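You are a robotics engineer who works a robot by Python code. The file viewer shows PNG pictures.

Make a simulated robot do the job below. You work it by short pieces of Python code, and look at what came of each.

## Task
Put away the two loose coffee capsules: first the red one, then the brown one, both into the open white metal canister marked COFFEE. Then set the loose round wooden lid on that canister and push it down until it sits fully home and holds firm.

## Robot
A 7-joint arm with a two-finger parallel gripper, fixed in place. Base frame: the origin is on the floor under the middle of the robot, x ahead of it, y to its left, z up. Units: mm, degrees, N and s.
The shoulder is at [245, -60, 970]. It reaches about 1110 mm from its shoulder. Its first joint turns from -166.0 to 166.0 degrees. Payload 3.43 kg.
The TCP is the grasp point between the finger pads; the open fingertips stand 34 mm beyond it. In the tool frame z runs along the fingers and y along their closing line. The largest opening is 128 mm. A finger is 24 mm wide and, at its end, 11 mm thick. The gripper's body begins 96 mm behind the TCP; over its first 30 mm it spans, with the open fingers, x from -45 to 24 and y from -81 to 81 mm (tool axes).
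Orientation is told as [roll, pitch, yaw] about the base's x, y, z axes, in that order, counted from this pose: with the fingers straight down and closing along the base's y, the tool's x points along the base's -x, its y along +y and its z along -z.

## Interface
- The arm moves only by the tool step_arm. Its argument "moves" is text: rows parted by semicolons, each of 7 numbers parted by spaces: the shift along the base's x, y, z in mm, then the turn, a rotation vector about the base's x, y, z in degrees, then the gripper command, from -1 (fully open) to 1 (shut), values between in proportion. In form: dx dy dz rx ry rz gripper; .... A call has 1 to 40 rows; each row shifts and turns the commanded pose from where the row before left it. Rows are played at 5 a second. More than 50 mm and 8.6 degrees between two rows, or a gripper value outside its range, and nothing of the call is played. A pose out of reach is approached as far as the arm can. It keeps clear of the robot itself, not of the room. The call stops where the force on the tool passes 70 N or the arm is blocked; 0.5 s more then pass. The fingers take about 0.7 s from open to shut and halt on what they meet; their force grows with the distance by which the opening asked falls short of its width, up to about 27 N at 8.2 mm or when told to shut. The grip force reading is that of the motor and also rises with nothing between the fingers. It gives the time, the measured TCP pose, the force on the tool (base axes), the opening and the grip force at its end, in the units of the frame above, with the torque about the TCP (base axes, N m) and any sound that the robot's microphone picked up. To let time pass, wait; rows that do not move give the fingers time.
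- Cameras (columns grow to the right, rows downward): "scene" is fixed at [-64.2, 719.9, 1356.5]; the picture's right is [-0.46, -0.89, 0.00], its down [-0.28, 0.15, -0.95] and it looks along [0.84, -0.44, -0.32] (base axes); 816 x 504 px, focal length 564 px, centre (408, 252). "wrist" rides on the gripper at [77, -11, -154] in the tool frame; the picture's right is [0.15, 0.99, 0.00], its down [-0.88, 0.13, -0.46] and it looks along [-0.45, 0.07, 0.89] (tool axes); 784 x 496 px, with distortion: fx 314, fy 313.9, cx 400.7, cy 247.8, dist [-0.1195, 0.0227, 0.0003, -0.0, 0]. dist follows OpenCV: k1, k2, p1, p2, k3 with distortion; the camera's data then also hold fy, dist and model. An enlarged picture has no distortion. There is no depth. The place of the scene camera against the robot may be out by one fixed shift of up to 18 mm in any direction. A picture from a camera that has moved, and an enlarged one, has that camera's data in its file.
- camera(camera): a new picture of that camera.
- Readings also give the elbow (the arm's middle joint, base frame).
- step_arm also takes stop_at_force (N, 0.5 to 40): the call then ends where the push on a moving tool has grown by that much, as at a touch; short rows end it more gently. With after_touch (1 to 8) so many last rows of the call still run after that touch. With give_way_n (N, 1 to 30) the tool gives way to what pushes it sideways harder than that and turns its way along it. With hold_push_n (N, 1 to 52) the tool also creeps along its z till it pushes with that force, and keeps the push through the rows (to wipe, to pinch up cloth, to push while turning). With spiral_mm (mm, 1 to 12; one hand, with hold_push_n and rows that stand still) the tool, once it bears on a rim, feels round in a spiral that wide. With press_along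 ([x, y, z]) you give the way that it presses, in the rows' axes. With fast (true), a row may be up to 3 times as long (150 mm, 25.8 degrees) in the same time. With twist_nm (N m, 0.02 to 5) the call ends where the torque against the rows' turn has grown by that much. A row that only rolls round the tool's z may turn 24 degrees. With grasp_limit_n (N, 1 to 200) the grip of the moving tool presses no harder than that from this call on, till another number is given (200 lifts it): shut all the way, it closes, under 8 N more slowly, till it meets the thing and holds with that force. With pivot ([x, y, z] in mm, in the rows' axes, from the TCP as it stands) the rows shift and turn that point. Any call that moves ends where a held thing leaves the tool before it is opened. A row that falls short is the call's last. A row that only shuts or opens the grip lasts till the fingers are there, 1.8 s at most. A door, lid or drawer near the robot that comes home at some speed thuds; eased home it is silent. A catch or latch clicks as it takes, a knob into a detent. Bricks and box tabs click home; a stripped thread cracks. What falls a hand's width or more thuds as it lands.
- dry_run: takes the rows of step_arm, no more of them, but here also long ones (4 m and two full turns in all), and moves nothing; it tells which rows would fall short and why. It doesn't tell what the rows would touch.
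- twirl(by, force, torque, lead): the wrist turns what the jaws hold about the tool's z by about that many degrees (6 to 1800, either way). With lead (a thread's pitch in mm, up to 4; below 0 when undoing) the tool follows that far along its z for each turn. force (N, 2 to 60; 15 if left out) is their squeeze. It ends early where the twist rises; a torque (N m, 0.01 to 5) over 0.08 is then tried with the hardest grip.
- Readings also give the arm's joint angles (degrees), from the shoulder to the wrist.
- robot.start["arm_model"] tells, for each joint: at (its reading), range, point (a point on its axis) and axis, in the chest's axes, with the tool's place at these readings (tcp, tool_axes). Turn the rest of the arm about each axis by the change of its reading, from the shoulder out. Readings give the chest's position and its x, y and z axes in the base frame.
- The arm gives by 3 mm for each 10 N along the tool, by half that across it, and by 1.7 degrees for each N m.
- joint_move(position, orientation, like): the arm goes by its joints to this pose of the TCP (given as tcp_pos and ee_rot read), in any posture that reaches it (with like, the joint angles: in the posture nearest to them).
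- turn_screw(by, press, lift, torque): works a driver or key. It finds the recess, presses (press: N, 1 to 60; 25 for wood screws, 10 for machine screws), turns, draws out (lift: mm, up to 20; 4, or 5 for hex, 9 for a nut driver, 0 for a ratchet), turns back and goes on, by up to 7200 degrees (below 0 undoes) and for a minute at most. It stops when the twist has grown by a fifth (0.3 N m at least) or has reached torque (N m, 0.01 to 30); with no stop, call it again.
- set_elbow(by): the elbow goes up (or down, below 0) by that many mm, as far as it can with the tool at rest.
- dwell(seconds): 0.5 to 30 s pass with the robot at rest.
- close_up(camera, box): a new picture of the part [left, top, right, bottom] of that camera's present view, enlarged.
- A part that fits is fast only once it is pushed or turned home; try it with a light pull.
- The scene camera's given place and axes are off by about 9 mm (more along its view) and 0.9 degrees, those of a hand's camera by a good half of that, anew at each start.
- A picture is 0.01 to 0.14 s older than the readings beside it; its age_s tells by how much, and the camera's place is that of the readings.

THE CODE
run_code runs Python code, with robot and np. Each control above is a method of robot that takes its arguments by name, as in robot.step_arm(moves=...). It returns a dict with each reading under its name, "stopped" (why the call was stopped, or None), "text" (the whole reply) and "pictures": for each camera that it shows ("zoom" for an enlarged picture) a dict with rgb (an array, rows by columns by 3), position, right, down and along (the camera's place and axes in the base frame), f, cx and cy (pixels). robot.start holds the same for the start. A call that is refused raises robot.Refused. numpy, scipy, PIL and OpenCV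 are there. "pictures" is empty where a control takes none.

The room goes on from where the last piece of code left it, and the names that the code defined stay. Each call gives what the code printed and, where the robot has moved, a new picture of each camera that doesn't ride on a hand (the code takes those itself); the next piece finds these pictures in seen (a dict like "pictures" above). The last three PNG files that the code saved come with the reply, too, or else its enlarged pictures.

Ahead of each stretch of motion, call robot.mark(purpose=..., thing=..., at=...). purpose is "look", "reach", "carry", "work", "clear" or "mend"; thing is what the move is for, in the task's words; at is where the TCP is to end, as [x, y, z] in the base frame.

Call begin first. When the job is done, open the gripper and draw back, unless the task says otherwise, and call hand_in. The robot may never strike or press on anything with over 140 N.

Request:
begin()

```text
The code runs in /workdir/runs/start0.
t: 0.0
tcp_pos: [331.7, 307.1, 1336.9]
ee_rot: [0.2, 0.1, 0.0]
force: [-0.1, 0.1, 0.0]
ft_torque: [0.01, -0.01, 0.02]
width: 128.0
grip_force: 0.0
joint angles: [-70.6, -5.1, 8.1, 77.0, 0.0, 107.9, 78.7]
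elbow: [238.3, -58.2, 1430.4]
chest position: [260.0, -1.0, 965.5]
chest axes: [[0.9999, 0.0002, -0.0136], [-0.0002, 1.0, 0.0], [0.0136, 0.0, 0.9999]]
at 0 s; pictures: scene
```

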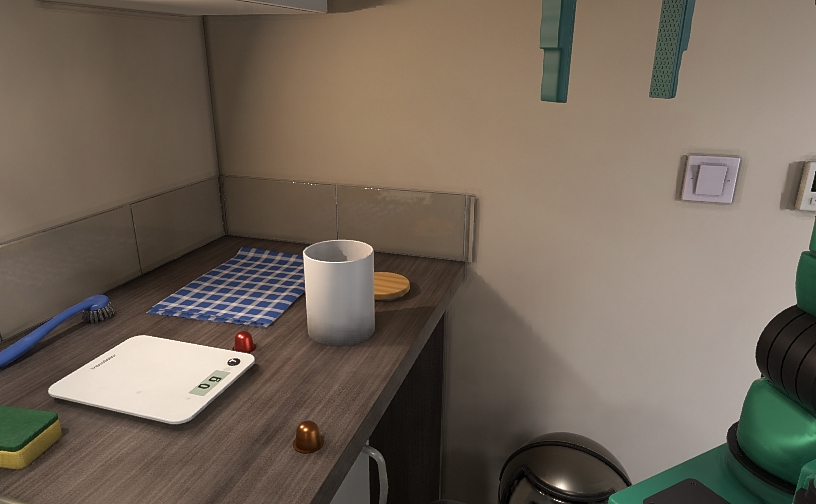

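```python
import numpy as np, cv2
from PIL import Image
print({k:v for k,v in robot.start.items() if k not in('pictures',)})
s=robot.start['pictures']['scene']
print({k:v for k,v in s.items() if k!='rgb'})
w=robot.camera(camera='wrist')
print(w['text'])
wp=w['pictures']['wrist']
print({k:v for k,v in wp.items() if k!='rgb'})
Image.fromarray(wp['rgb']).save('w0.png')
z=robot.close_up(camera='scene',box=[210,210,450,470])
zp=z['pictures']['zoom']
print({k:v for k,v in zp.items() if k!='rgb'},zp['rgb'].shape)
Image.fromarray(zp['rgb']).save('z0.png')
```

```text
{'stopped': None, 'text': 't: 0.0\ntcp_pos: [331.7, 307.1, 1336.9]\nee_rot: [0.2, 0.1, 0.0]\nforce: [-0.1, 0.1, 0.0]\nft_torque: [0.01, -0.01, 0.02]\nwidth: 128.0\ngrip_force: 0.0\njoint angles: [-70.6, -5.1, 8.1, 77.0, 0.0, 107.9, 78.7]\nelbow: [238.3, -58.2, 1430.4]\nchest position: [260.0, -1.0, 965.5]\nchest axes: [[0.9999, 0.0002, -0.0136], [-0.0002, 1.0, 0.0], [0.0136, 0.0, 0.9999]]', 't': 0.0, 'tcp_pos': [331.7, 307.1, 1336.9], 'ee_rot': [0.2, 0.1, 0.0], 'force': [-0.1, 0.1, 0.0], 'ft_torque': [0.01, -0.01, 0.02], 'width': 128.0, 'grip_force': 0.0, 'joint angles': [-70.6, -5.1, 8.1, 77.0, 0.0, 107.9, 78.7], 'elbow': [238.3, -58.2, 1430.4], 'chest position': [260.0, -1.0, 965.5], 'chest axes': [[0.9999, 0.0002, -0.0136], [-0.0002, 1.0, 0.0], [0.0136, 0.0, 0.9999]], 'arm_model': {'at': [-70.63, -5.15, 8.1, 76.99, -0.02, 107.88, 78.71], 'range': [[-164.0, 164.0], [-84.0, 118.0], [-147.0, 147.0], [2.0, 147.0], [-84.0, 84.0], [-115.0, 115.0], [-172.0, 172.0]], 'point': [[-11.2, -60.0, -146.5], [-13.3, -60.0, 3.5], [-19.2, -71.6, 139.6], [-25.0, -58.2, 461.0], [28.1, 225.9, 599.9], [43.4, 306.3, 626.9], [45.3, 306.5, 556.9]], 'axis': [[0.0136, 0.0, -0.9999], [-0.9433, 0.3316, -0.0129], [-0.0433, -0.0847, 0.9955],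 [-0.9803, 0.196, -0.026], [0.0857, 0.3025, -0.9493], [-0.9803, 0.1956, -0.0261], [0.0269, 0.0015, -0.9996]], 'slides': [False, False, False, False, False, False, False], 'tcp': [50.2, 306.7, 376.0], 'tool_axes': [[-0.9996, -0.0001, -0.0269], [-0.0002, 1.0, 0.0015], [0.0269, 0.0015, -0.9996]]}}
{'position': array([ -64.2,  719.9, 1356.5]), 'right': array([-0.464 , -0.8858,  0.    ]), 'down': array([-0.2841,  0.1488, -0.9472]), 'along': array([ 0.839 , -0.4395, -0.3207]), 'f': 563.9, 'cx': 408.0, 'cy': 252.0, 'age_s': 0.051}
taken
{'position': array([ 254.3,  294.3, 1491.5]), 'right': array([-1.477e-01,  9.891e-01,  5.000e-04]), 'down': array([0.8808, 0.1313, 0.4548]), 'along': array([ 0.4498,  0.0677, -0.8906]), 'f': 314.0, 'cx': 400.7, 'cy': 247.8, 'fy': 313.9, 'dist': array([-0.1195,  0.0227,  0.0003, -0.    ,  0.    ]), 'model': 'radial', 'age_s': 0.027}
{'position': array([ -64.2,  719.9, 1356.5]), 'right': array([-0.464 , -0.8858,  0.    ]), 'down': array([-0.2841,  0.1488, -0.9472]), 'along': array([ 0.839 , -0.4395, -0.3207]), 'f': 1093.1, 'cx': 559.2, 'cy': 81.4, 'age_s': 0.051} (504, 816, 3)
at 0 s; pictures: w0.png, z0.png
```

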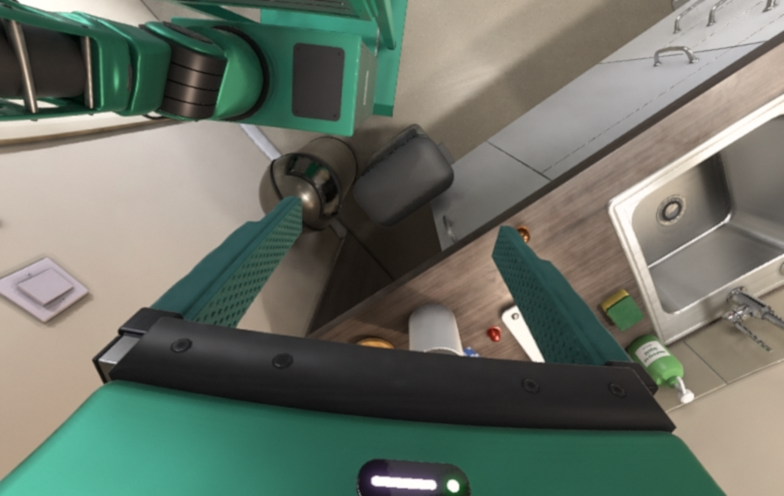

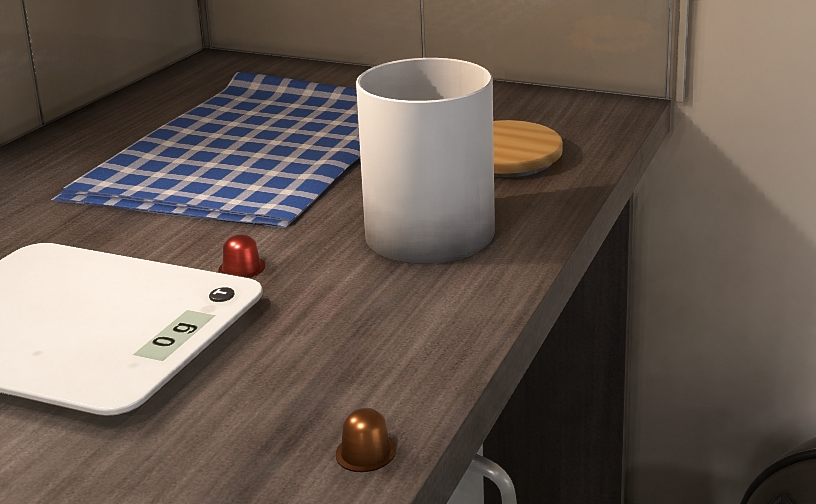

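```python
def ray(p,u,v):
    if p.get('dist') is not None:
        K=np.array([[p['f'],0,p['cx']],[0,p.get('fy',p['f']),p['cy']],[0,0,1]])
        q=cv2.undistortPointsIter(np.array([[[u,v]]],float),K,np.array(p['dist'],float),None,None,(3,100,1e-9))[0,0]
    else:
        q=[(u-p['cx'])/p['f'],(v-p['cy'])/p['f']]
    d=np.array(p['along'])+q[0]*np.array(p['right'])+q[1]*np.array(p['down'])
    return np.array(p['position'],float),d/np.linalg.norm(d)
def onz(p,u,v,z):
    o,d=ray(p,u,v); return o+d*(z-o[2])/d[2]
def tri(rs):
    A=np.zeros((3,3));b=np.zeros(3)
    for o,d in rs:
        M=np.eye(3)-np.outer(d,d);A+=M;b+=M@o
    x=np.linalg.solve(A,b)
    return x,[np.linalg.norm(np.cross(x-o,d)) for o,d in rs]
def proj(p,X):
    X=np.atleast_2d(X).astype(float)-np.array(p['position'])
    z=X@np.array(p['along']);x=X@np.array(p['right'])/z;y=X@np.array(p['down'])/z
    if p.get('dist') is not None:
        k1,k2,p1,p2,k3=p['dist'];r2=x*x+y*y;k=1+k1*r2+k2*r2*r2+k3*r2**3
        x,y=x*k+2*p1*x*y+p2*(r2+2*x*x),y*k+p1*(r2+2*y*y)+2*p2*x*y
    return np.c_[p['cx']+p['f']*x,p['cy']+p.get('fy',p['f'])*y]
def zoom(cam,box,name):
    p=robot.close_up(camera=cam,box=box)['pictures']['zoom']
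    Image.fromarray(p['rgb']).save(name); print(name,{k:v for k,v in p.items() if k!='rgb'},p['rgb'].shape);return p
zw0=zoom('wrist',[340,215,560,365],'zw0.png')
zs1=zoom('scene',[280,228,430,352],'zs1.png')
zs2=zoom('scene',[200,320,360,460],'zs2.png')
```

```text
zw0.png {'position': array([ 254.3,  294.3, 1491.5]), 'right': array([-1.477e-01,  9.891e-01,  5.000e-04]), 'down': array([0.8808, 0.1313, 0.4548]), 'along': array([ 0.4498,  0.0677, -0.8906]), 'f': 1002.2, 'cx': 224.0, 'cy': 108.3, 'age_s': 0.027} (501, 784, 3)
zs1.png {'position': array([ -64.2,  719.9, 1356.5]), 'right': array([-0.464 , -0.8858,  0.    ]), 'down': array([-0.2841,  0.1488, -0.9472]), 'along': array([ 0.839 , -0.4395, -0.3207]), 'f': 2291.9, 'cx': 623.4, 'cy': 97.5, 'age_s': 0.051} (504, 816, 3)
zs2.png {'position': array([ -64.2,  719.9, 1356.5]), 'right': array([-0.464 , -0.8858,  0.    ]), 'down': array([-0.2841,  0.1488, -0.9472]), 'along': array([ 0.839 , -0.4395, -0.3207]), 'f': 2030.0, 'cx': 868.8, 'cy': -244.8, 'age_s': 0.051} (504, 816, 3)
at 0 s; pictures: zw0.png, zs1.png, zs2.png
```

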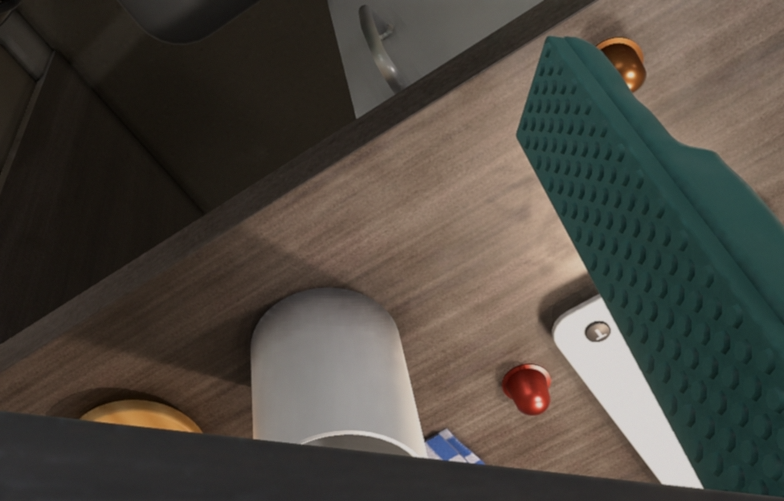

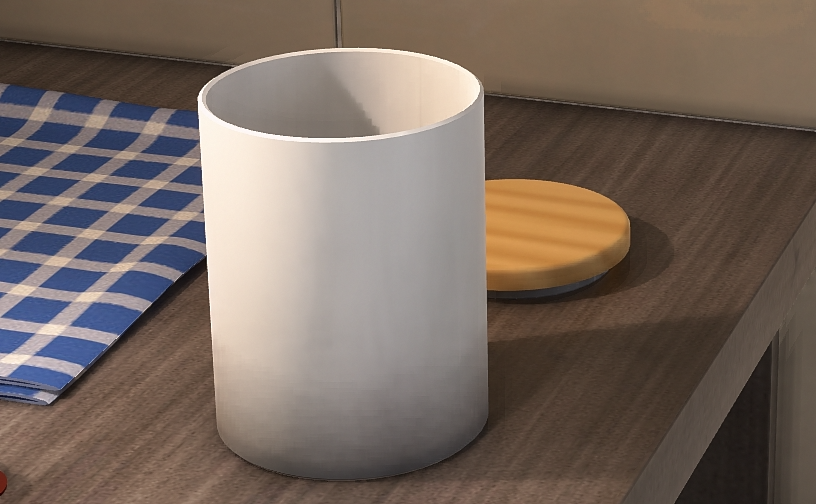

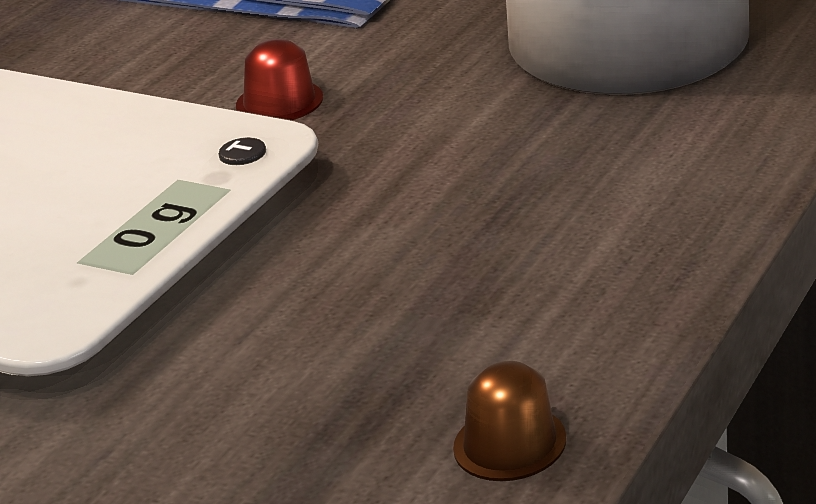

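```python
print('T',tri([ray(zw0,597.5,331),ray(zs2,242,149)]))
print('red base',tri([ray(zw0,526,384),ray(zs2,279,100)]))
print('red top',tri([ray(zw0,533,402),ray(zs2,276,44)]))
print('brown base',tri([ray(zw0,620,59),ray(zs2,510,442)]))
for Z in (890,900,910,920):
    print(Z,'red',onz(zs2,279,100,Z),onz(zw0,526,384,Z),'brown',onz(zs2,510,442,Z),onz(zw0,620,59,Z))
    print(' edge',onz(zs2,816,205,Z),onz(zs2,608,504,Z),onz(zw0,0,342,Z),onz(zw0,545,0,Z))
```

```text
T (array([654.77047191, 610.90226053, 961.48317936]), [np.float64(4.140700860303378), np.float64(4.140700860303347)])
red base (array([720.435401  , 584.60454493, 944.96183761]), [np.float64(3.5660193446916613), np.float64(3.5660193446917816)])
red top (array([716.06133091, 582.7037709 , 970.69983298]), [np.float64(5.9033520312730925), np.float64(5.903352031273342)])
brown base (array([465.74862726, 568.53987161, 942.1597532 ]), [np.float64(2.4733190347953773), np.float64(2.473319034795442)])
890 red [832.36643362 567.94924373 890.        ] [763.26454257 610.14323415 890.        ] brown [535.98056651 550.66853375 890.        ] [483.69809393 592.20154724 890.        ]
 edge [628.7386343  382.72367666 890.        ] [488.43451054 531.36814172 890.        ] [781.85991036 200.19931347 890.        ] [451.03296107 531.36682707 890.        ]
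900 red [813.14743183 571.20649467 900.        ] [754.80295416 604.89230757 900.        ] brown [523.11495951 554.29621791 900.        ] [479.88432678 587.24890307 900.        ]
 edge [613.88464428 389.95146494 900.        ] [476.5881116  535.40955347 900.        ] [773.08917203 201.76374716 900.        ] [447.76225515 527.42556644 900.        ]
910 red [793.92843003 574.46374561 910.        ] [746.34136576 599.64138098 910.        ] brown [510.24935251 557.92390208 910.        ] [476.07055963 582.29625889 910.        ]
 edge [599.03065427 397.17925322 910.        ] [464.74171266 539.45096523 910.        ] [764.3184337  203.32818085 910.        ] [444.49154923 523.4843058  910.        ]
920 red [774.70942824 577.72099655 920.        ] [737.87977735 594.39045439 920.        ] brown [497.38374551 561.55158624 920.        ] [472.25679248 577.34361471 920.        ]
 edge [584.17666425 404.4070415  920.        ] [452.89531372 543.49237698 920.        ] [755.54769538 204.89261454 920.        ] [441.22084331 519.54304517 920.        ]
at 0 s; pictures: none, as the robot has not moved
```

```python
from scipy.optimize import least_squares
def fitc(P):
    P=np.array(P)[:,:2]
    r=least_squares(lambda a:np.linalg.norm(P-a[:2],axis=1)-a[2],[*P.mean(0),40]);return r.x.round(1),np.abs(r.fun).max().round(1)
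rim=[(198,99),(215,76),(260,57),(340,47),(420,53),(465,69),(484,91),(460,118),(410,135),(340,142),(260,137),(215,120)]
bot=[(217,427),(235,455),(285,474),(345,480),(410,474),(460,453),(488,417)]
lid=[(490,180),(530,179),(580,187),(615,203),(630,225),(612,248),(570,264),(520,271),(490,271)]
for Z in (940,945,950):
    print(Z,'bot',fitc([onz(zs1,*q,Z) for q in bot]), 'w',fitc([onz(zw0,*q,Z) for q in [(252,340),(265,312),(295,292),(330,287),(365,294),(392,318),(400,340)]]))
for Z in (1070,1080,1090,1100,1110):
    print(Z,'rim',fitc([onz(zs1,*q,Z) for q in rim]), [onz(zw0,*q,Z).round() for q in [(302,443),(350,430),(400,440),(420,455)]])
for Z in (960,965,970):
    print(Z,'lid',fitc([onz(zs1,*q,Z) for q in lid]))
Z=945
print('red',onz(zs2,279,100,Z),onz(zs2,236,104,Z),onz(zs2,323,97,Z))
print('brown',onz(zs2,510,442,Z),onz(zs2,454,447,Z),onz(zs2,566,436,Z))
for q in [(135,336),(256,357),(182,423),(48,390)]: print('scale',onz(s,*q,961))
for q in [(224,236),(467,262),(0,343),(312,503)]: print('counter',onz(s,*q,945))
for q in [(241,248),(146,313),(266,326)]: print('towel',onz(s,*q,947))
for q in [(204,15),(327,12)]: print('cab',ray(s,*q))
o,d=ray(s,204,15); c=onz(s,224,236,945); t=np.linalg.norm(c[:2]-o[:2])/np.linalg.norm(d[:2]); print(o+t*d)
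```

```text
940 bot (array([721.9, 429.9,  54.1]), np.float64(1.3)) w (array([708.4, 434.3,  52.2]), np.float64(0.5))
945 bot (array([712.4, 433.3,  53.5]), np.float64(1.3)) w (array([704.3, 433. ,  51.7]), np.float64(0.5))
950 bot (array([703. , 436.8,  52.8]), np.float64(1.3)) w (array([700.2, 431.8,  51.2]), np.float64(0.5))
1070 rim (array([742.7, 422.1,  57.3]), np.float64(2.4)) [array([ 672.,  402., 1070.]), array([ 658.,  427., 1070.]), array([ 662.,  457., 1070.]), array([ 671.,  471., 1070.])]
1080 rim (array([714.6, 432.5,  55.3]), np.float64(2.3)) [array([ 662.,  399., 1080.]), array([ 649.,  424., 1080.]), array([ 652.,  453., 1080.]), array([ 662.,  466., 1080.])]
1090 rim (array([686.4, 442.9,  53.3]), np.float64(2.2)) [array([ 652.,  397., 1090.]), array([ 639.,  421., 1090.]), array([ 642.,  449., 1090.]), array([ 652.,  462., 1090.])]
1100 rim (array([658.2, 453.3,  51.3]), np.float64(2.1)) [array([ 643.,  394., 1100.]), array([ 630.,  417., 1100.]), array([ 633.,  445., 1100.]), array([ 642.,  458., 1100.])]
1110 rim (array([630.1, 463.7,  49.3]), np.float64(2.0)) [array([ 633.,  392., 1110.]), array([ 620.,  414., 1110.]), array([ 623.,  441., 1110.]), array([ 632.,  454., 1110.])]
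960 lid (array([837.5, 309.1,  57.5]), np.float64(0.9))
965 lid (array([826.1, 314.3,  56.8]), np.float64(0.9))
970 lid (array([814.7, 319.4,  56. ]), np.float64(0.9))
red [726.66192376 585.86412389 945.        ] [731.49805649 602.60192199 945.        ] [720.70859556 568.83159592 945.        ]
brown [465.21972802 570.62079665 945.        ] [471.03813387 587.02255473 945.        ] [459.83172671 553.93079957 945.        ]
scale [810.49145516 729.7546364  961.        ]
scale [660.78258126 582.23144198 961.        ]
scale [546.55616881 694.28993516 961.        ]
scale [698.66128306 836.16530722 961.        ]
counter [1334.14523183  503.26222421  945.        ]
counter [893.43125455  74.24690276 945.        ]
counter [916.74291886 915.77876982 945.        ]
counter [374.58693045 596.57635202 945.        ]
towel [1211.88631308  487.45660733  947.        ]
towel [926.59252691 708.44045948 947.        ]
towel [781.08268536 538.69579637 947.        ]
cab (array([ -64.2,  719.9, 1356.5]), array([ 0.98498645, -0.15880829,  0.06768767]))
cab (array([ -64.2,  719.9, 1356.5]), array([ 0.93645807, -0.34262416,  0.07519952]))
[1332.78629096  494.66541971 1452.50004389]
at 0 s; pictures: none, as the robot has not moved
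```

```python
from scipy.spatial.transform import Rotation as Rot
from scipy.interpolate import PchipInterpolator
last=dict(robot.start); G=[-1.0]
def gw(w): return float(np.clip(1-w/64,-1,1))
def Rm(rpy): return Rot.from_euler('xyz',rpy,degrees=True)
def show(r):
    print({k:r.get(k) for k in ('t','tcp_pos','ee_rot','force','ft_torque','width','grip_force','joint angles','stopped')})
    for l in r['text'].split('\n'):
        if not l.startswith(('t:','tcp_pos','ee_rot','force:','ft_torque','width','grip_force','joint','elbow','chest')): print('  >',l)
def plan(wps,rpy,g=None,v=40,w=7.5,gspan=(0.1,0.8),rspan=(0,0.9),start=None):
    p0=np.array((start or last)['tcp_pos'],float);R0=Rm((start or last)['ee_rot'])
    P=np.vstack([p0]+[np.array(q,float) for q in wps])
    # rounded corners (Chaikin)
    for _ in range(4):
        if len(P)<3: break
        Q=[P[0]]
        for i in range(len(P)-1):
            if i>0: Q.append(.75*P[i]+.25*P[i+1])
            if i<len(P)-2: Q.append(.25*P[i]+.75*P[i+1])
        Q.append(P[-1]);P=np.array(Q)
    S=np.r_[0,np.cumsum(np.linalg.norm(np.diff(P,axis=0),axis=1))]
    rv=(Rm(rpy)*R0.inv()).as_rotvec(degrees=True)
    g0=G[0];g=g0 if g is None else g
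    for n in range(2,41):
        vel=np.minimum(1,np.minimum(np.arange(n)+.6,n-np.arange(n)-.5)/min(3,n/2));u=np.r_[0,np.cumsum(vel)]/vel.sum()
        X=np.c_[[np.interp(u*S[-1],S,P[:,k]) for k in range(3)]].T
        a=np.clip((u-rspan[0])/(rspan[1]-rspan[0]),0,1)
        if np.linalg.norm(np.diff(X,axis=0),axis=1).max()<=v and np.diff(a).max()*np.linalg.norm(rv)<=w: break
    gg=g0+(g-g0)*np.clip((u-gspan[0])/(gspan[1]-gspan[0]),0,1)
    rows=np.c_[np.diff(X,axis=0),np.outer(np.diff(a),rv),gg[1:]]
    return rows,X
def txt(rows): return '; '.join(' '.join('%.3f'%x for x in r) for r in rows)
def play(rows,**k):
    global last
    r=robot.step_arm(moves=txt(rows),**k);last=r;G[0]=float(rows[-1][6]);show(r);return r
def wrist(name):
    p=robot.camera(camera='wrist')['pictures']['wrist'];Image.fromarray(p['rgb']).save(name);return p
rows,X=plan([(660,560,1250),(712,584,1120)],[0,0,-55],g=gw(54))
print(len(rows));print(robot.dry_run(moves=txt(rows))['text'])
robot.mark(purpose='reach',thing='red coffee capsule',at=[715,585,988])
r=play(rows)
w1=wrist('w1.png');print({k:v for k,v in w1.items() if k!='rgb'})
```

```text
17
would fall short: row 11, 12 (row 11: joint 6 at its end (1 is at the shoulder); short by 31.0 mm and 3.0 degrees; no clear posture reaches the last pose from here; it does with the tool turned by [30.0, -5.0, 0.0] degrees about the base axes)
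{'t': 3.4, 'tcp_pos': [595.3, 510.1, 1260.7], 'ee_rot': [0.7, 0.2, -38.2], 'force': [0.7, -0.4, 0.6], 'ft_torque': [-0.03, 0.02, -0.05], 'width': 66.0, 'grip_force': 0.1, 'joint angles': [-61.8, 37.6, -4.3, 26.4, 4.9, 115.0, 92.2], 'stopped': None}
  > out of reach, approached as far as the arm can: row 11 (row 11: joint 6 at its end (1 is at the shoulder); short by 31.0 mm and 3.0 degrees)
{'position': array([ 524.8,  547. , 1415. ]), 'right': array([0.496 , 0.8682, 0.0112]), 'down': array([ 0.771 , -0.4463,  0.4542]), 'along': array([ 0.3993, -0.2167, -0.8908]), 'f': 314.0, 'cx': 400.7, 'cy': 247.8, 'fy': 313.9, 'dist': array([-0.1195,  0.0227,  0.0003, -0.    ,  0.    ]), 'model': 'radial', 'age_s': 0.032}
at 3 s; pictures: scene, w1.png
```

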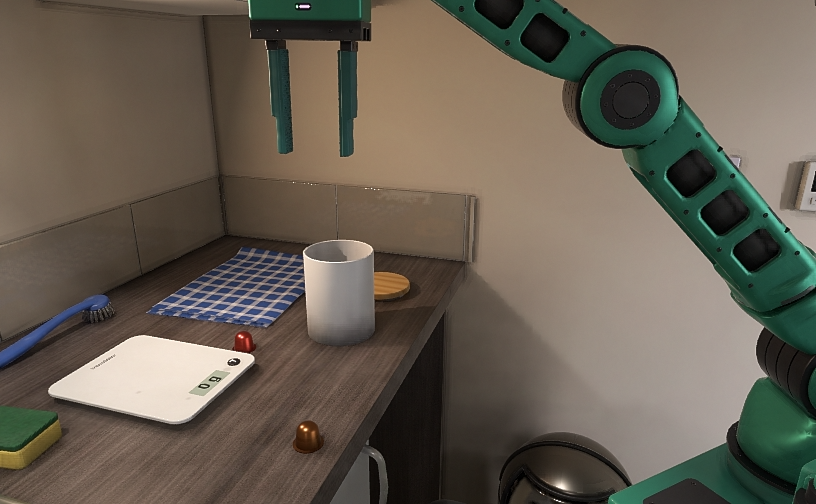

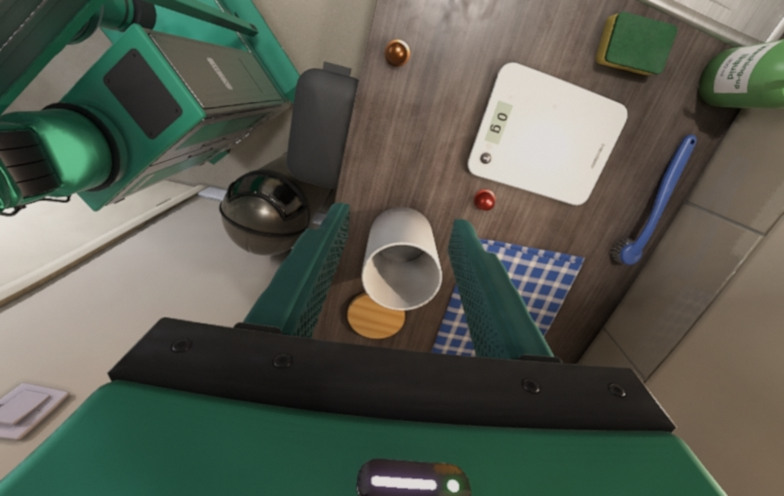

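```python
am=robot.start['arm_model']
Cp=np.array(robot.start['chest position']);CA=np.array(robot.start['chest axes']).T
def fk(q,all=False):
    T=np.eye(4);pts=[]
    for i in range(7):
        a=np.array(am['axis'][i]);a/=np.linalg.norm(a);p=np.array(am['point'][i])
        pts.append(Cp+CA@(T[:3,:3]@p+T[:3,3]))
        R=Rot.from_rotvec(a*np.radians(q[i]-am['at'][i])).as_matrix()
        M=np.eye(4);M[:3,:3]=R;M[:3,3]=p-R@p;T=T@M
    pos=Cp+CA@(T[:3,:3]@np.array(am['tcp'])+T[:3,3]);R=CA@T[:3,:3]@np.array(am['tool_axes']).T
    return (pos,R,np.array(pts)) if all else (pos,R)
T0=np.diag([-1.,1,-1])
p,R=fk(last['joint angles']);print(p,Rot.from_matrix(R@T0).as_euler('xyz',degrees=True))
lo,hi=np.array(am['range']).T
def ik(pos,rpy,q0,wq=0.02):
    Rt=Rm(rpy).as_matrix()@T0
    def f(q):
        p,R=fk(q);return np.r_[p-pos,5*Rot.from_matrix(R@Rt.T).as_rotvec(degrees=True),wq*(q-q0)]
    q0=np.clip(np.array(q0,float),lo+.01,hi-.01)
    r=least_squares(f,q0,bounds=(lo,hi));return r.x.round(1),np.linalg.norm(r.fun[:6]).round(1)
q=last['joint angles']
for pos in [(715,585,988),(715,585,1050),(715,585,1100),(715,585,1130),(702,434,1130),(702,434,1160),(702,434,1200),(815,315,990),(815,315,1130),(815,315,1160),(466,568,988),(466,568,1150),(650,545,1180),(690,570,1120)]:
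    print(pos,ik(np.array(pos),[0,0,-55],q))
zw1=zoom('wrist',[330,170,530,350],'zw1.png')
zw2=zoom('wrist',[370,25,530,225],'zw2.png')
```

```text
[ 579.50348051  509.2712978  1269.01401573] [  1.21907162  -0.41980118 -38.19848611]
(715, 585, 988) (array([-55.4,  54.6,   0.1,  35.7,  12.9,  89.7,  97.6]), np.float64(0.0))
(715, 585, 1050) (array([-54.4,  61.8,  -0.7,  12. ,   2.3, 106.2, 106.8]), np.float64(0.2))
(715, 585, 1100) (array([-5.41e+01,  5.90e+01, -0.00e+00,  1.10e+01,  1.00e-01,  1.08e+02,
        1.09e+02]), np.float64(16.1))
(715, 585, 1130) (array([-54.1,  57.1,  -0. ,  11. ,   0. , 108.5, 109. ]), np.float64(26.6))
(702, 434, 1130) (array([-48.8,  30.9,  -0. ,  59. ,  10.7,  90.1,  93.1]), np.float64(0.0))
(702, 434, 1160) (array([-49.8,  31.8,  -1.9,  53.3,  11.3,  95. ,  91.9]), np.float64(0.0))
(702, 434, 1200) (array([-50.6,  33.8,  -4.2,  44. ,  10.9, 102.4,  91.5]), np.float64(0.0))
(815, 315, 990) (array([-34.3,  33.3,  -2.1,  74.9,  -3.8,  71.8,  91.1]), np.float64(0.0))
(815, 315, 1130) (array([-34. ,  32.2,  -0.1,  56.8,   3.9,  91. ,  85.1]), np.float64(0.0))
(815, 315, 1160) (array([-34.6,  33.2,  -1. ,  50.9,   5.1,  96. ,  83.7]), np.float64(0.0))
(466, 568, 988) (array([-66.5,  31.7,   9.7,  78.1,  14.9,  69.9, 115.7]), np.float64(0.0))
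(466, 568, 1150) (array([-74.8,  31.1,  -2.4,  55.9,  22.2,  93.2, 105.6]), np.float64(0.0))
(650, 545, 1180) (array([-58.1,  49.8,  -4.5,  16.8,   8.5, 113.7, 102.4]), np.float64(0.0))
(690, 570, 1120) (array([-5.490e+01,  5.720e+01, -1.000e-01,  1.110e+01,  1.000e-01,
        1.112e+02,  1.098e+02]), np.float64(4.4))
zw1.png {'position': array([ 524.8,  547. , 1415. ]), 'right': array([0.496 , 0.8682, 0.0112]), 'down': array([ 0.771 , -0.4463,  0.4542]), 'along': array([ 0.3993, -0.2167, -0.8908]), 'f': 847.1, 'cx': 308.8, 'cy': 216.0, 'age_s': 0.032} (501, 784, 3)
zw2.png {'position': array([ 524.8,  547. , 1415. ]), 'right': array([0.496 , 0.8682, 0.0112]), 'down': array([ 0.771 , -0.4463,  0.4542]), 'along': array([ 0.3993, -0.2167, -0.8908]), 'f': 715.8, 'cx': 268.8, 'cy': 553.3, 'age_s': 0.032} (501, 784, 3)
at 3 s; pictures: zw1.png, zw2.png
```

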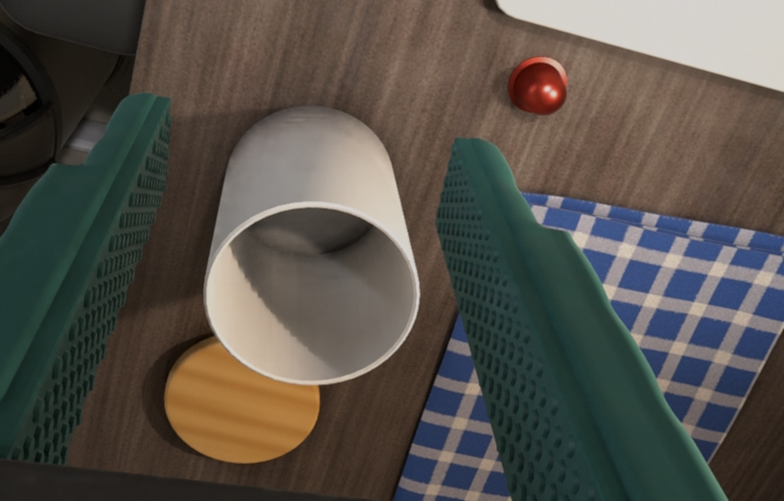

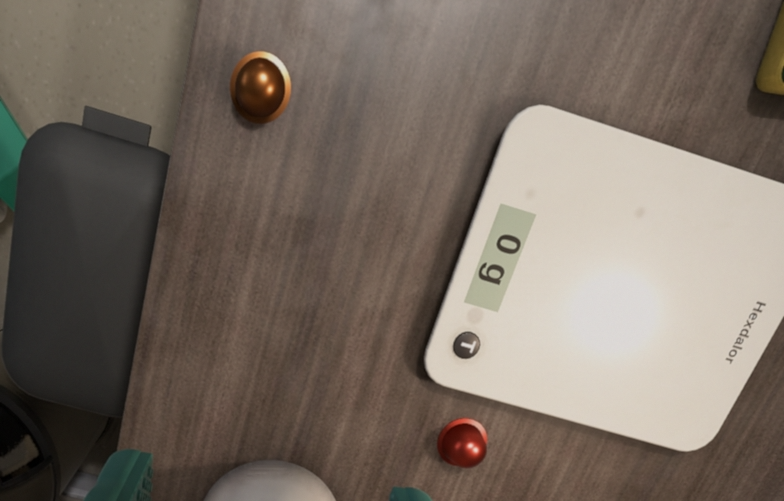

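```python
print(last['text'])
print('T',tri([ray(zw0,597.5,331),ray(zw2,466.5,345)]),tri([ray(zs2,242,149),ray(zw2,466.5,345)]))
print('red base',tri([ray(zw0,526,384),ray(zw1,538,84)]),tri([ray(zs2,279,100),ray(zw1,538,84)]))
print('brown base',tri([ray(zw0,620,59),ray(zw2,261,87)]),tri([ray(zs2,510,442),ray(zw2,261,87)]))
rim1=[(204,292),(215,250),(255,212),(310,201),(365,213),(405,250),(420,295),(405,342),(365,374),(315,385),(260,372),(218,335)]
bot1=[(228,165),(240,138),(270,114),(312,105),(355,116),(383,143),(393,168)]
lid1=[(165,398),(175,430),(205,455),(245,463),(285,453),(312,425),(319,395),(190,352),(172,372)]
for Z in (945,950,955):
    print(Z,'red',onz(zw1,538,84,Z),'brown',onz(zw2,261,87,Z),'bot',fitc([onz(zw1,*q,Z) for q in bot1]))
for Z in (1075,1080,1085,1090,1095): print(Z,'rim',fitc([onz(zw1,*q,Z) for q in rim1]),fitc([onz(zs1,*q,Z) for q in rim]))
for Z in (965,970,975): print(Z,'lid',fitc([onz(zw1,*q,Z) for q in lid1]),fitc([onz(zs1,*q,Z) for q in lid]))
print('scale',[onz(zw2,*q,962).round() for q in [(425,365),(445,387),(560,418),(685,451)]])
for wps in ([(670,555,1140),(713,584,1040)],[(670,555,1130),(713,584,1055)],[(670,555,1130),(713,584,1050),(715,585,988)]):
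    rows,X=plan(wps,[0,0,-55],g=gw(54));print(len(rows),robot.dry_run(moves=txt(rows))['text'])
```

```text
t: 3.4
tcp_pos: [595.3, 510.1, 1260.7]
ee_rot: [0.7, 0.2, -38.2]
force: [0.7, -0.4, 0.6]
ft_torque: [-0.03, 0.02, -0.05]
width: 66.0
grip_force: 0.1
joint angles: [-61.8, 37.6, -4.3, 26.4, 4.9, 115.0, 92.2]
elbow: [395.2, 214.0, 1307.1]
out of reach, approached as far as the arm can: row 11 (row 11: joint 6 at its end (1 is at the shoulder); short by 31.0 mm and 3.0 degrees)
joints allow a turn about the tool's z of: [90.0, -60.0]
chest position: [260.2, -1.0, 965.4]
chest axes: [[0.9999, 0.0002, -0.0138], [-0.0002, 1.0, -0.0001], [0.0138, 0.0001, 0.9999]]
T (array([669.48536534, 619.61298637, 938.13630495]), [np.float64(1.5838078784819885), np.float64(1.583807878482325)]) (array([663.1130593 , 613.6936702 , 961.28638356]), [np.float64(1.3935031691959165), np.float64(1.393503169195759)])
red base (array([736.51729447, 592.6268246 , 922.49796045]), [np.float64(0.8300052911463337), np.float64(0.8300052911462314)]) (array([726.39333836, 587.95783013, 945.83962104]), [np.float64(2.072570872405865), np.float64(2.0725708724057172)])
brown base (array([476.57373875, 576.94527504, 914.94237071]), [np.float64(3.7325281510451185), np.float64(3.7325281510450483)]) (array([479.95432354, 569.94303742, 934.38692336]), [np.float64(3.3481457015804676), np.float64(3.3481457015808354)])
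945 red [727.48177697 590.02811284 945.        ] brown [481.88545999 572.57365925 945.        ] bot (array([717.1, 444. ,  51.4]), np.float64(0.3))
950 red [725.32558786 589.57036696 950.        ] brown [482.34199765 572.30159904 950.        ] bot (array([715.1, 445.1,  50.9]), np.float64(0.3))
955 red [723.16939874 589.11262108 955.        ] brown [482.79853531 572.02953884 955.        ] bot (array([713. , 446.2,  50.3]), np.float64(0.3))
1075 rim (array([715.9, 444.1,  51.2]), np.float64(1.4)) (array([728.7, 427.3,  56.3]), np.float64(2.3))
1080 rim (array([713.1, 445.6,  50.5]), np.float64(1.3)) (array([714.6, 432.5,  55.3]), np.float64(2.3))
1085 rim (array([710.3, 447.1,  49.7]), np.float64(1.3)) (array([700.5, 437.7,  54.3]), np.float64(2.2))
1090 rim (array([707.5, 448.6,  49. ]), np.float64(1.3)) (array([686.4, 442.9,  53.3]), np.float64(2.2))
1095 rim (array([704.7, 450.1,  48.2]), np.float64(1.3)) (array([672.3, 448.1,  52.3]), np.float64(2.2))
965 lid (array([826.5, 328.4,  52.1]), np.float64(1.1)) (array([826.1, 314.3,  56.8]), np.float64(0.9))
970 lid (array([823.2, 330.9,  51.5]), np.float64(1.1)) (array([814.7, 319.4,  56. ]), np.float64(0.9))
975 lid (array([819.8, 333.3,  50.9]), np.float64(1.1)) (array([803.3, 324.6,  55.3]), np.float64(0.9))
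scale [array([662., 588., 962.]), array([681., 593., 962.]), array([737., 650., 962.]), array([800., 715., 962.])]
10 every row is in reach
10 every row is in reach
11 every row is in reach
at 3 s; pictures: scene
```

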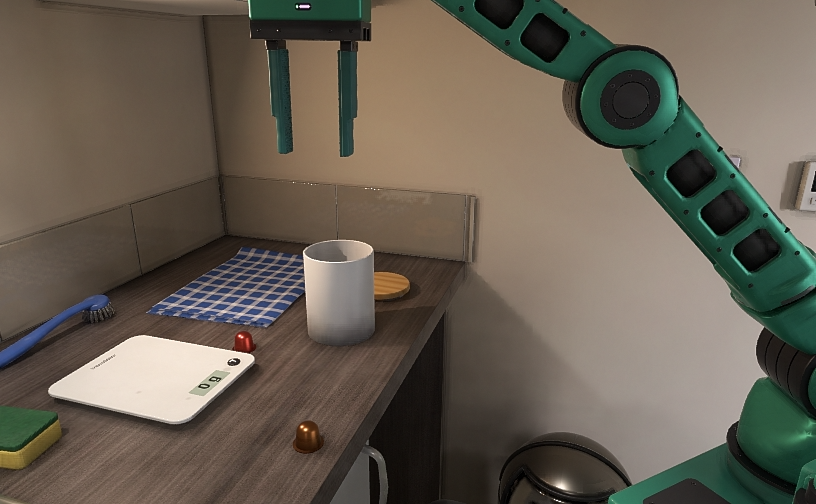

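```python
w1b=wrist('w1b.png');print({k:v for k,v in w1b.items() if k!='rgb'})
print(np.abs(w1b['rgb'].astype(float)-w1['rgb']).mean())
print(fk(last['joint angles'],True)[2].round(1))
def tool2base(st,X): return np.array(st['tcp_pos'])+np.atleast_2d(X)@(Rm(st['ee_rot']).as_matrix()@T0).T
st1=dict(last)
zs3=zoom('scene',[250,90,380,170],'zs3.png')
tips=lambda w:np.array([[x,y,34] for y in(-w/2-11,-w/2,w/2,w/2+11) for x in (-12,12)])
print(proj(zs3,tool2base(st1,tips(66))).round())
print(proj(zw1,tool2base(st1,tips(66))).round())
print(proj(s,tool2base(robot.start,tips(128))).round(1))
```

```text
{'position': array([ 524.8,  547. , 1415. ]), 'right': array([0.496 , 0.8682, 0.0112]), 'down': array([ 0.771 , -0.4463,  0.4542]), 'along': array([ 0.3993, -0.2167, -0.8908]), 'f': 314.0, 'cx': 400.7, 'cy': 247.8, 'fy': 313.9, 'dist': array([-0.1195,  0.0227,  0.0003, -0.    ,  0.    ]), 'model': 'radial', 'age_s': 0.032}
3.0003728810072414
[[ 246.8  -61.   819.2]
 [ 246.8  -61.   969.2]
 [ 286.2   12.5 1077.5]
 [ 396.3  211.4 1305.1]
 [ 529.5  443.5 1481.9]
 [ 574.7  506.2 1519.9]
 [ 576.1  507.1 1449.9]]
zs3.png {'position': array([ -64.2,  719.9, 1356.5]), 'right': array([-0.464 , -0.8858,  0.    ]), 'down': array([-0.2841,  0.1488, -0.9472]), 'along': array([ 0.839 , -0.4395, -0.3207]), 'f': 3539.5, 'cx': 991.8, 'cy': 1017.8, 'age_s': 0.023} (504, 816, 3)
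[[607. 525.]
 [571. 548.]
 [553. 522.]
 [515. 545.]
 [233. 506.]
 [186. 529.]
 [181. 504.]
 [132. 526.]]
[[128. 175.]
 [133.  81.]
 [173. 181.]
 [181.  88.]
 [437. 217.]
 [459. 127.]
 [480. 222.]
 [505. 134.]]
[[646.6 117. ]
 [666.6 119. ]
 [638.9 117.4]
 [658.9 119.4]
 [539.6 123.1]
 [557.7 125.6]
 [530.  123.6]
 [548.  126.2]]
at 3 s; pictures: w1b.png, zs3.png
```

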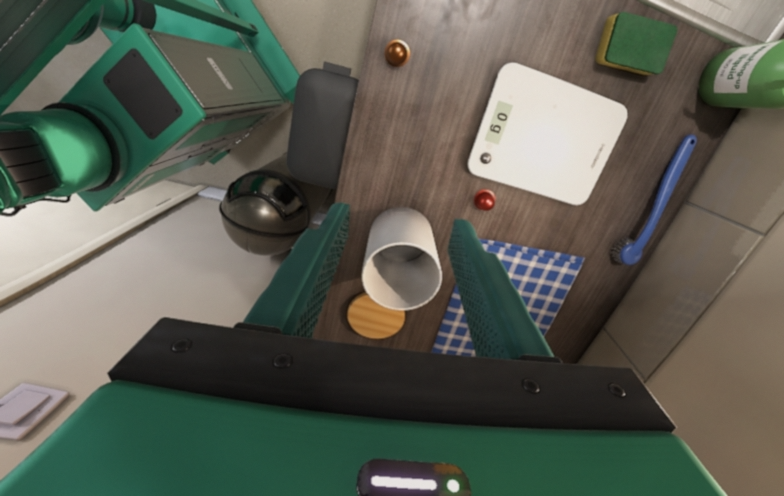

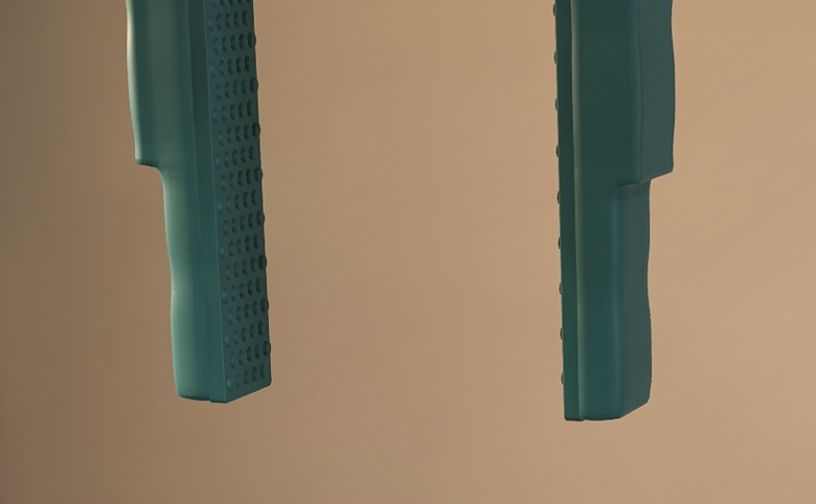

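```python
def go(wps,rpy,g=None,stepk={},**k):
    rows,X=plan(wps,rpy,g,**k)
    d=robot.dry_run(moves=txt(rows))['text']
    print(len(rows),d)
    if not d.startswith('every row'): return None
    return play(rows,**stepk)
robot.mark(purpose='reach',thing='red coffee capsule',at=[735,592,958])
r=go([(685,562,1125),(733,591,1020)],[0,0,-55],g=gw(54))
if r:
    st2=dict(last);w2=wrist('w2.png');zw3=zoom('wrist',[290,100,530,300],'zw3.png')
```

```text
11 every row is in reach
{'t': 6.2, 'tcp_pos': [731.9, 590.4, 1020.2], 'ee_rot': [-0.4, -0.5, -54.9], 'force': [-1.3, -0.3, 0.2], 'ft_torque': [0.0, 0.0, -0.02], 'width': 54.2, 'grip_force': 0.1, 'joint angles': [-54.5, 59.6, -1.2, 19.7, 0.1, 100.7, 108.7], 'stopped': None}
zw3.png {'position': array([ 676.4,  646.9, 1173.4]), 'right': array([ 0.7256,  0.688 , -0.0068]), 'down': array([ 0.6123, -0.6411,  0.4628]), 'along': array([ 0.3141, -0.34  , -0.8864]), 'f': 753.9, 'cx': 367.6, 'cy': 372.7, 'age_s': 0.043} (501, 784, 3)
at 6 s; pictures: scene, w2.png, zw3.png
```

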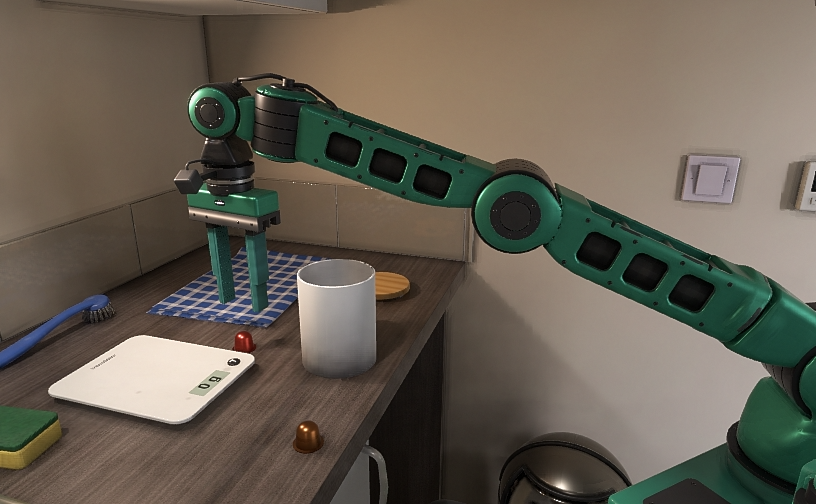

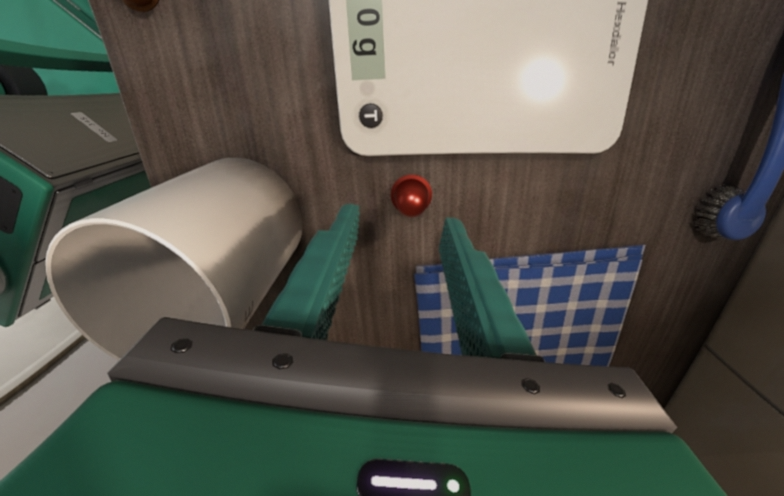

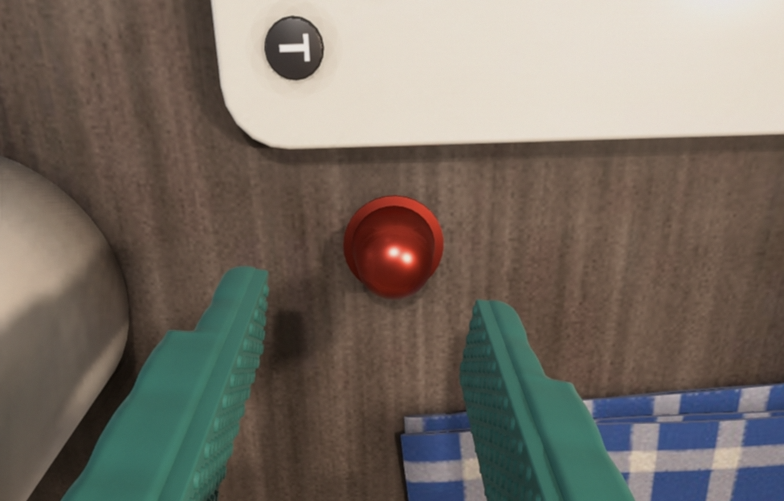

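```python
print(last['text'])
s2=robot.camera(camera='scene')['pictures']['scene']
zs4=zoom('scene',[270,250,430,385],'zs4.png')
zw4=zoom('wrist',[30,140,330,370],'zw4.png')
zs5=zoom('scene',[190,260,300,365],'zs5.png')
print(np.abs(s2['rgb'].astype(float)-seen['scene']['rgb']).mean())
print(fk(last['joint angles'],True))
```

```text
t: 6.2
tcp_pos: [731.9, 590.4, 1020.2]
ee_rot: [-0.4, -0.5, -54.9]
force: [-1.3, -0.3, 0.2]
ft_torque: [0.0, 0.0, -0.02]
width: 54.2
grip_force: 0.1
joint angles: [-54.5, 59.6, -1.2, 19.7, 0.1, 100.7, 108.7]
elbow: [482.6, 281.3, 1165.1]
joints allow a turn about the tool's z of: [70.0, -80.0]
chest position: [260.1, -1.0, 965.5]
chest axes: [[0.9999, 0.0001, -0.0137], [-0.0001, 1.0, 0.0], [0.0137, 0.0, 0.9999]]
zs4.png {'position': array([ -64.2,  719.9, 1356.5]), 'right': array([-0.464 , -0.8858,  0.    ]), 'down': array([-0.2841,  0.1488, -0.9472]), 'along': array([ 0.839 , -0.4395, -0.3207]), 'f': 2105.2, 'cx': 624.5, 'cy': 7.5, 'age_s': 0.034} (504, 816, 3)
zw4.png {'position': array([ 676.4,  646.9, 1173.4]), 'right': array([ 0.7256,  0.688 , -0.0068]), 'down': array([ 0.6123, -0.6411,  0.4628]), 'along': array([ 0.3141, -0.34  , -0.8864]), 'f': 580.5, 'cx': 861.7, 'cy': 235.1, 'age_s': 0.043} (501, 784, 3)
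zs5.png {'position': array([ -64.2,  719.9, 1356.5]), 'right': array([-0.464 , -0.8858,  0.    ]), 'down': array([-0.2841,  0.1488, -0.9472]), 'along': array([ 0.839 , -0.4395, -0.3207]), 'f': 2706.7, 'cx': 1190.4, 'cy': -38.4, 'age_s': 0.034} (504, 816, 3)
0.7982990649963689
(array([ 719.36667671,  588.86771985, 1028.93048299]), array([[-0.57491285,  0.81802797,  0.01451357],
       [ 0.81799212,  0.57514125, -0.01036037],
       [-0.01682411,  0.00591834, -0.99979646]]), array([[ 246.82072   ,  -61.00224   ,  819.16697   ],
       [ 246.76328038,  -60.98604869,  969.18053   ],
       [ 315.23829981,   35.01083536, 1038.37714613],
       [ 487.88625853,  275.60342666, 1164.14756724],
       [ 665.95562459,  522.93340316, 1263.86745156],
       [ 715.70918191,  591.45603983, 1279.88103698],
       [ 716.78027438,  590.80979889, 1209.8666728 ]]))
at 6 s; pictures: zs4.png, zw4.png, zs5.png
```

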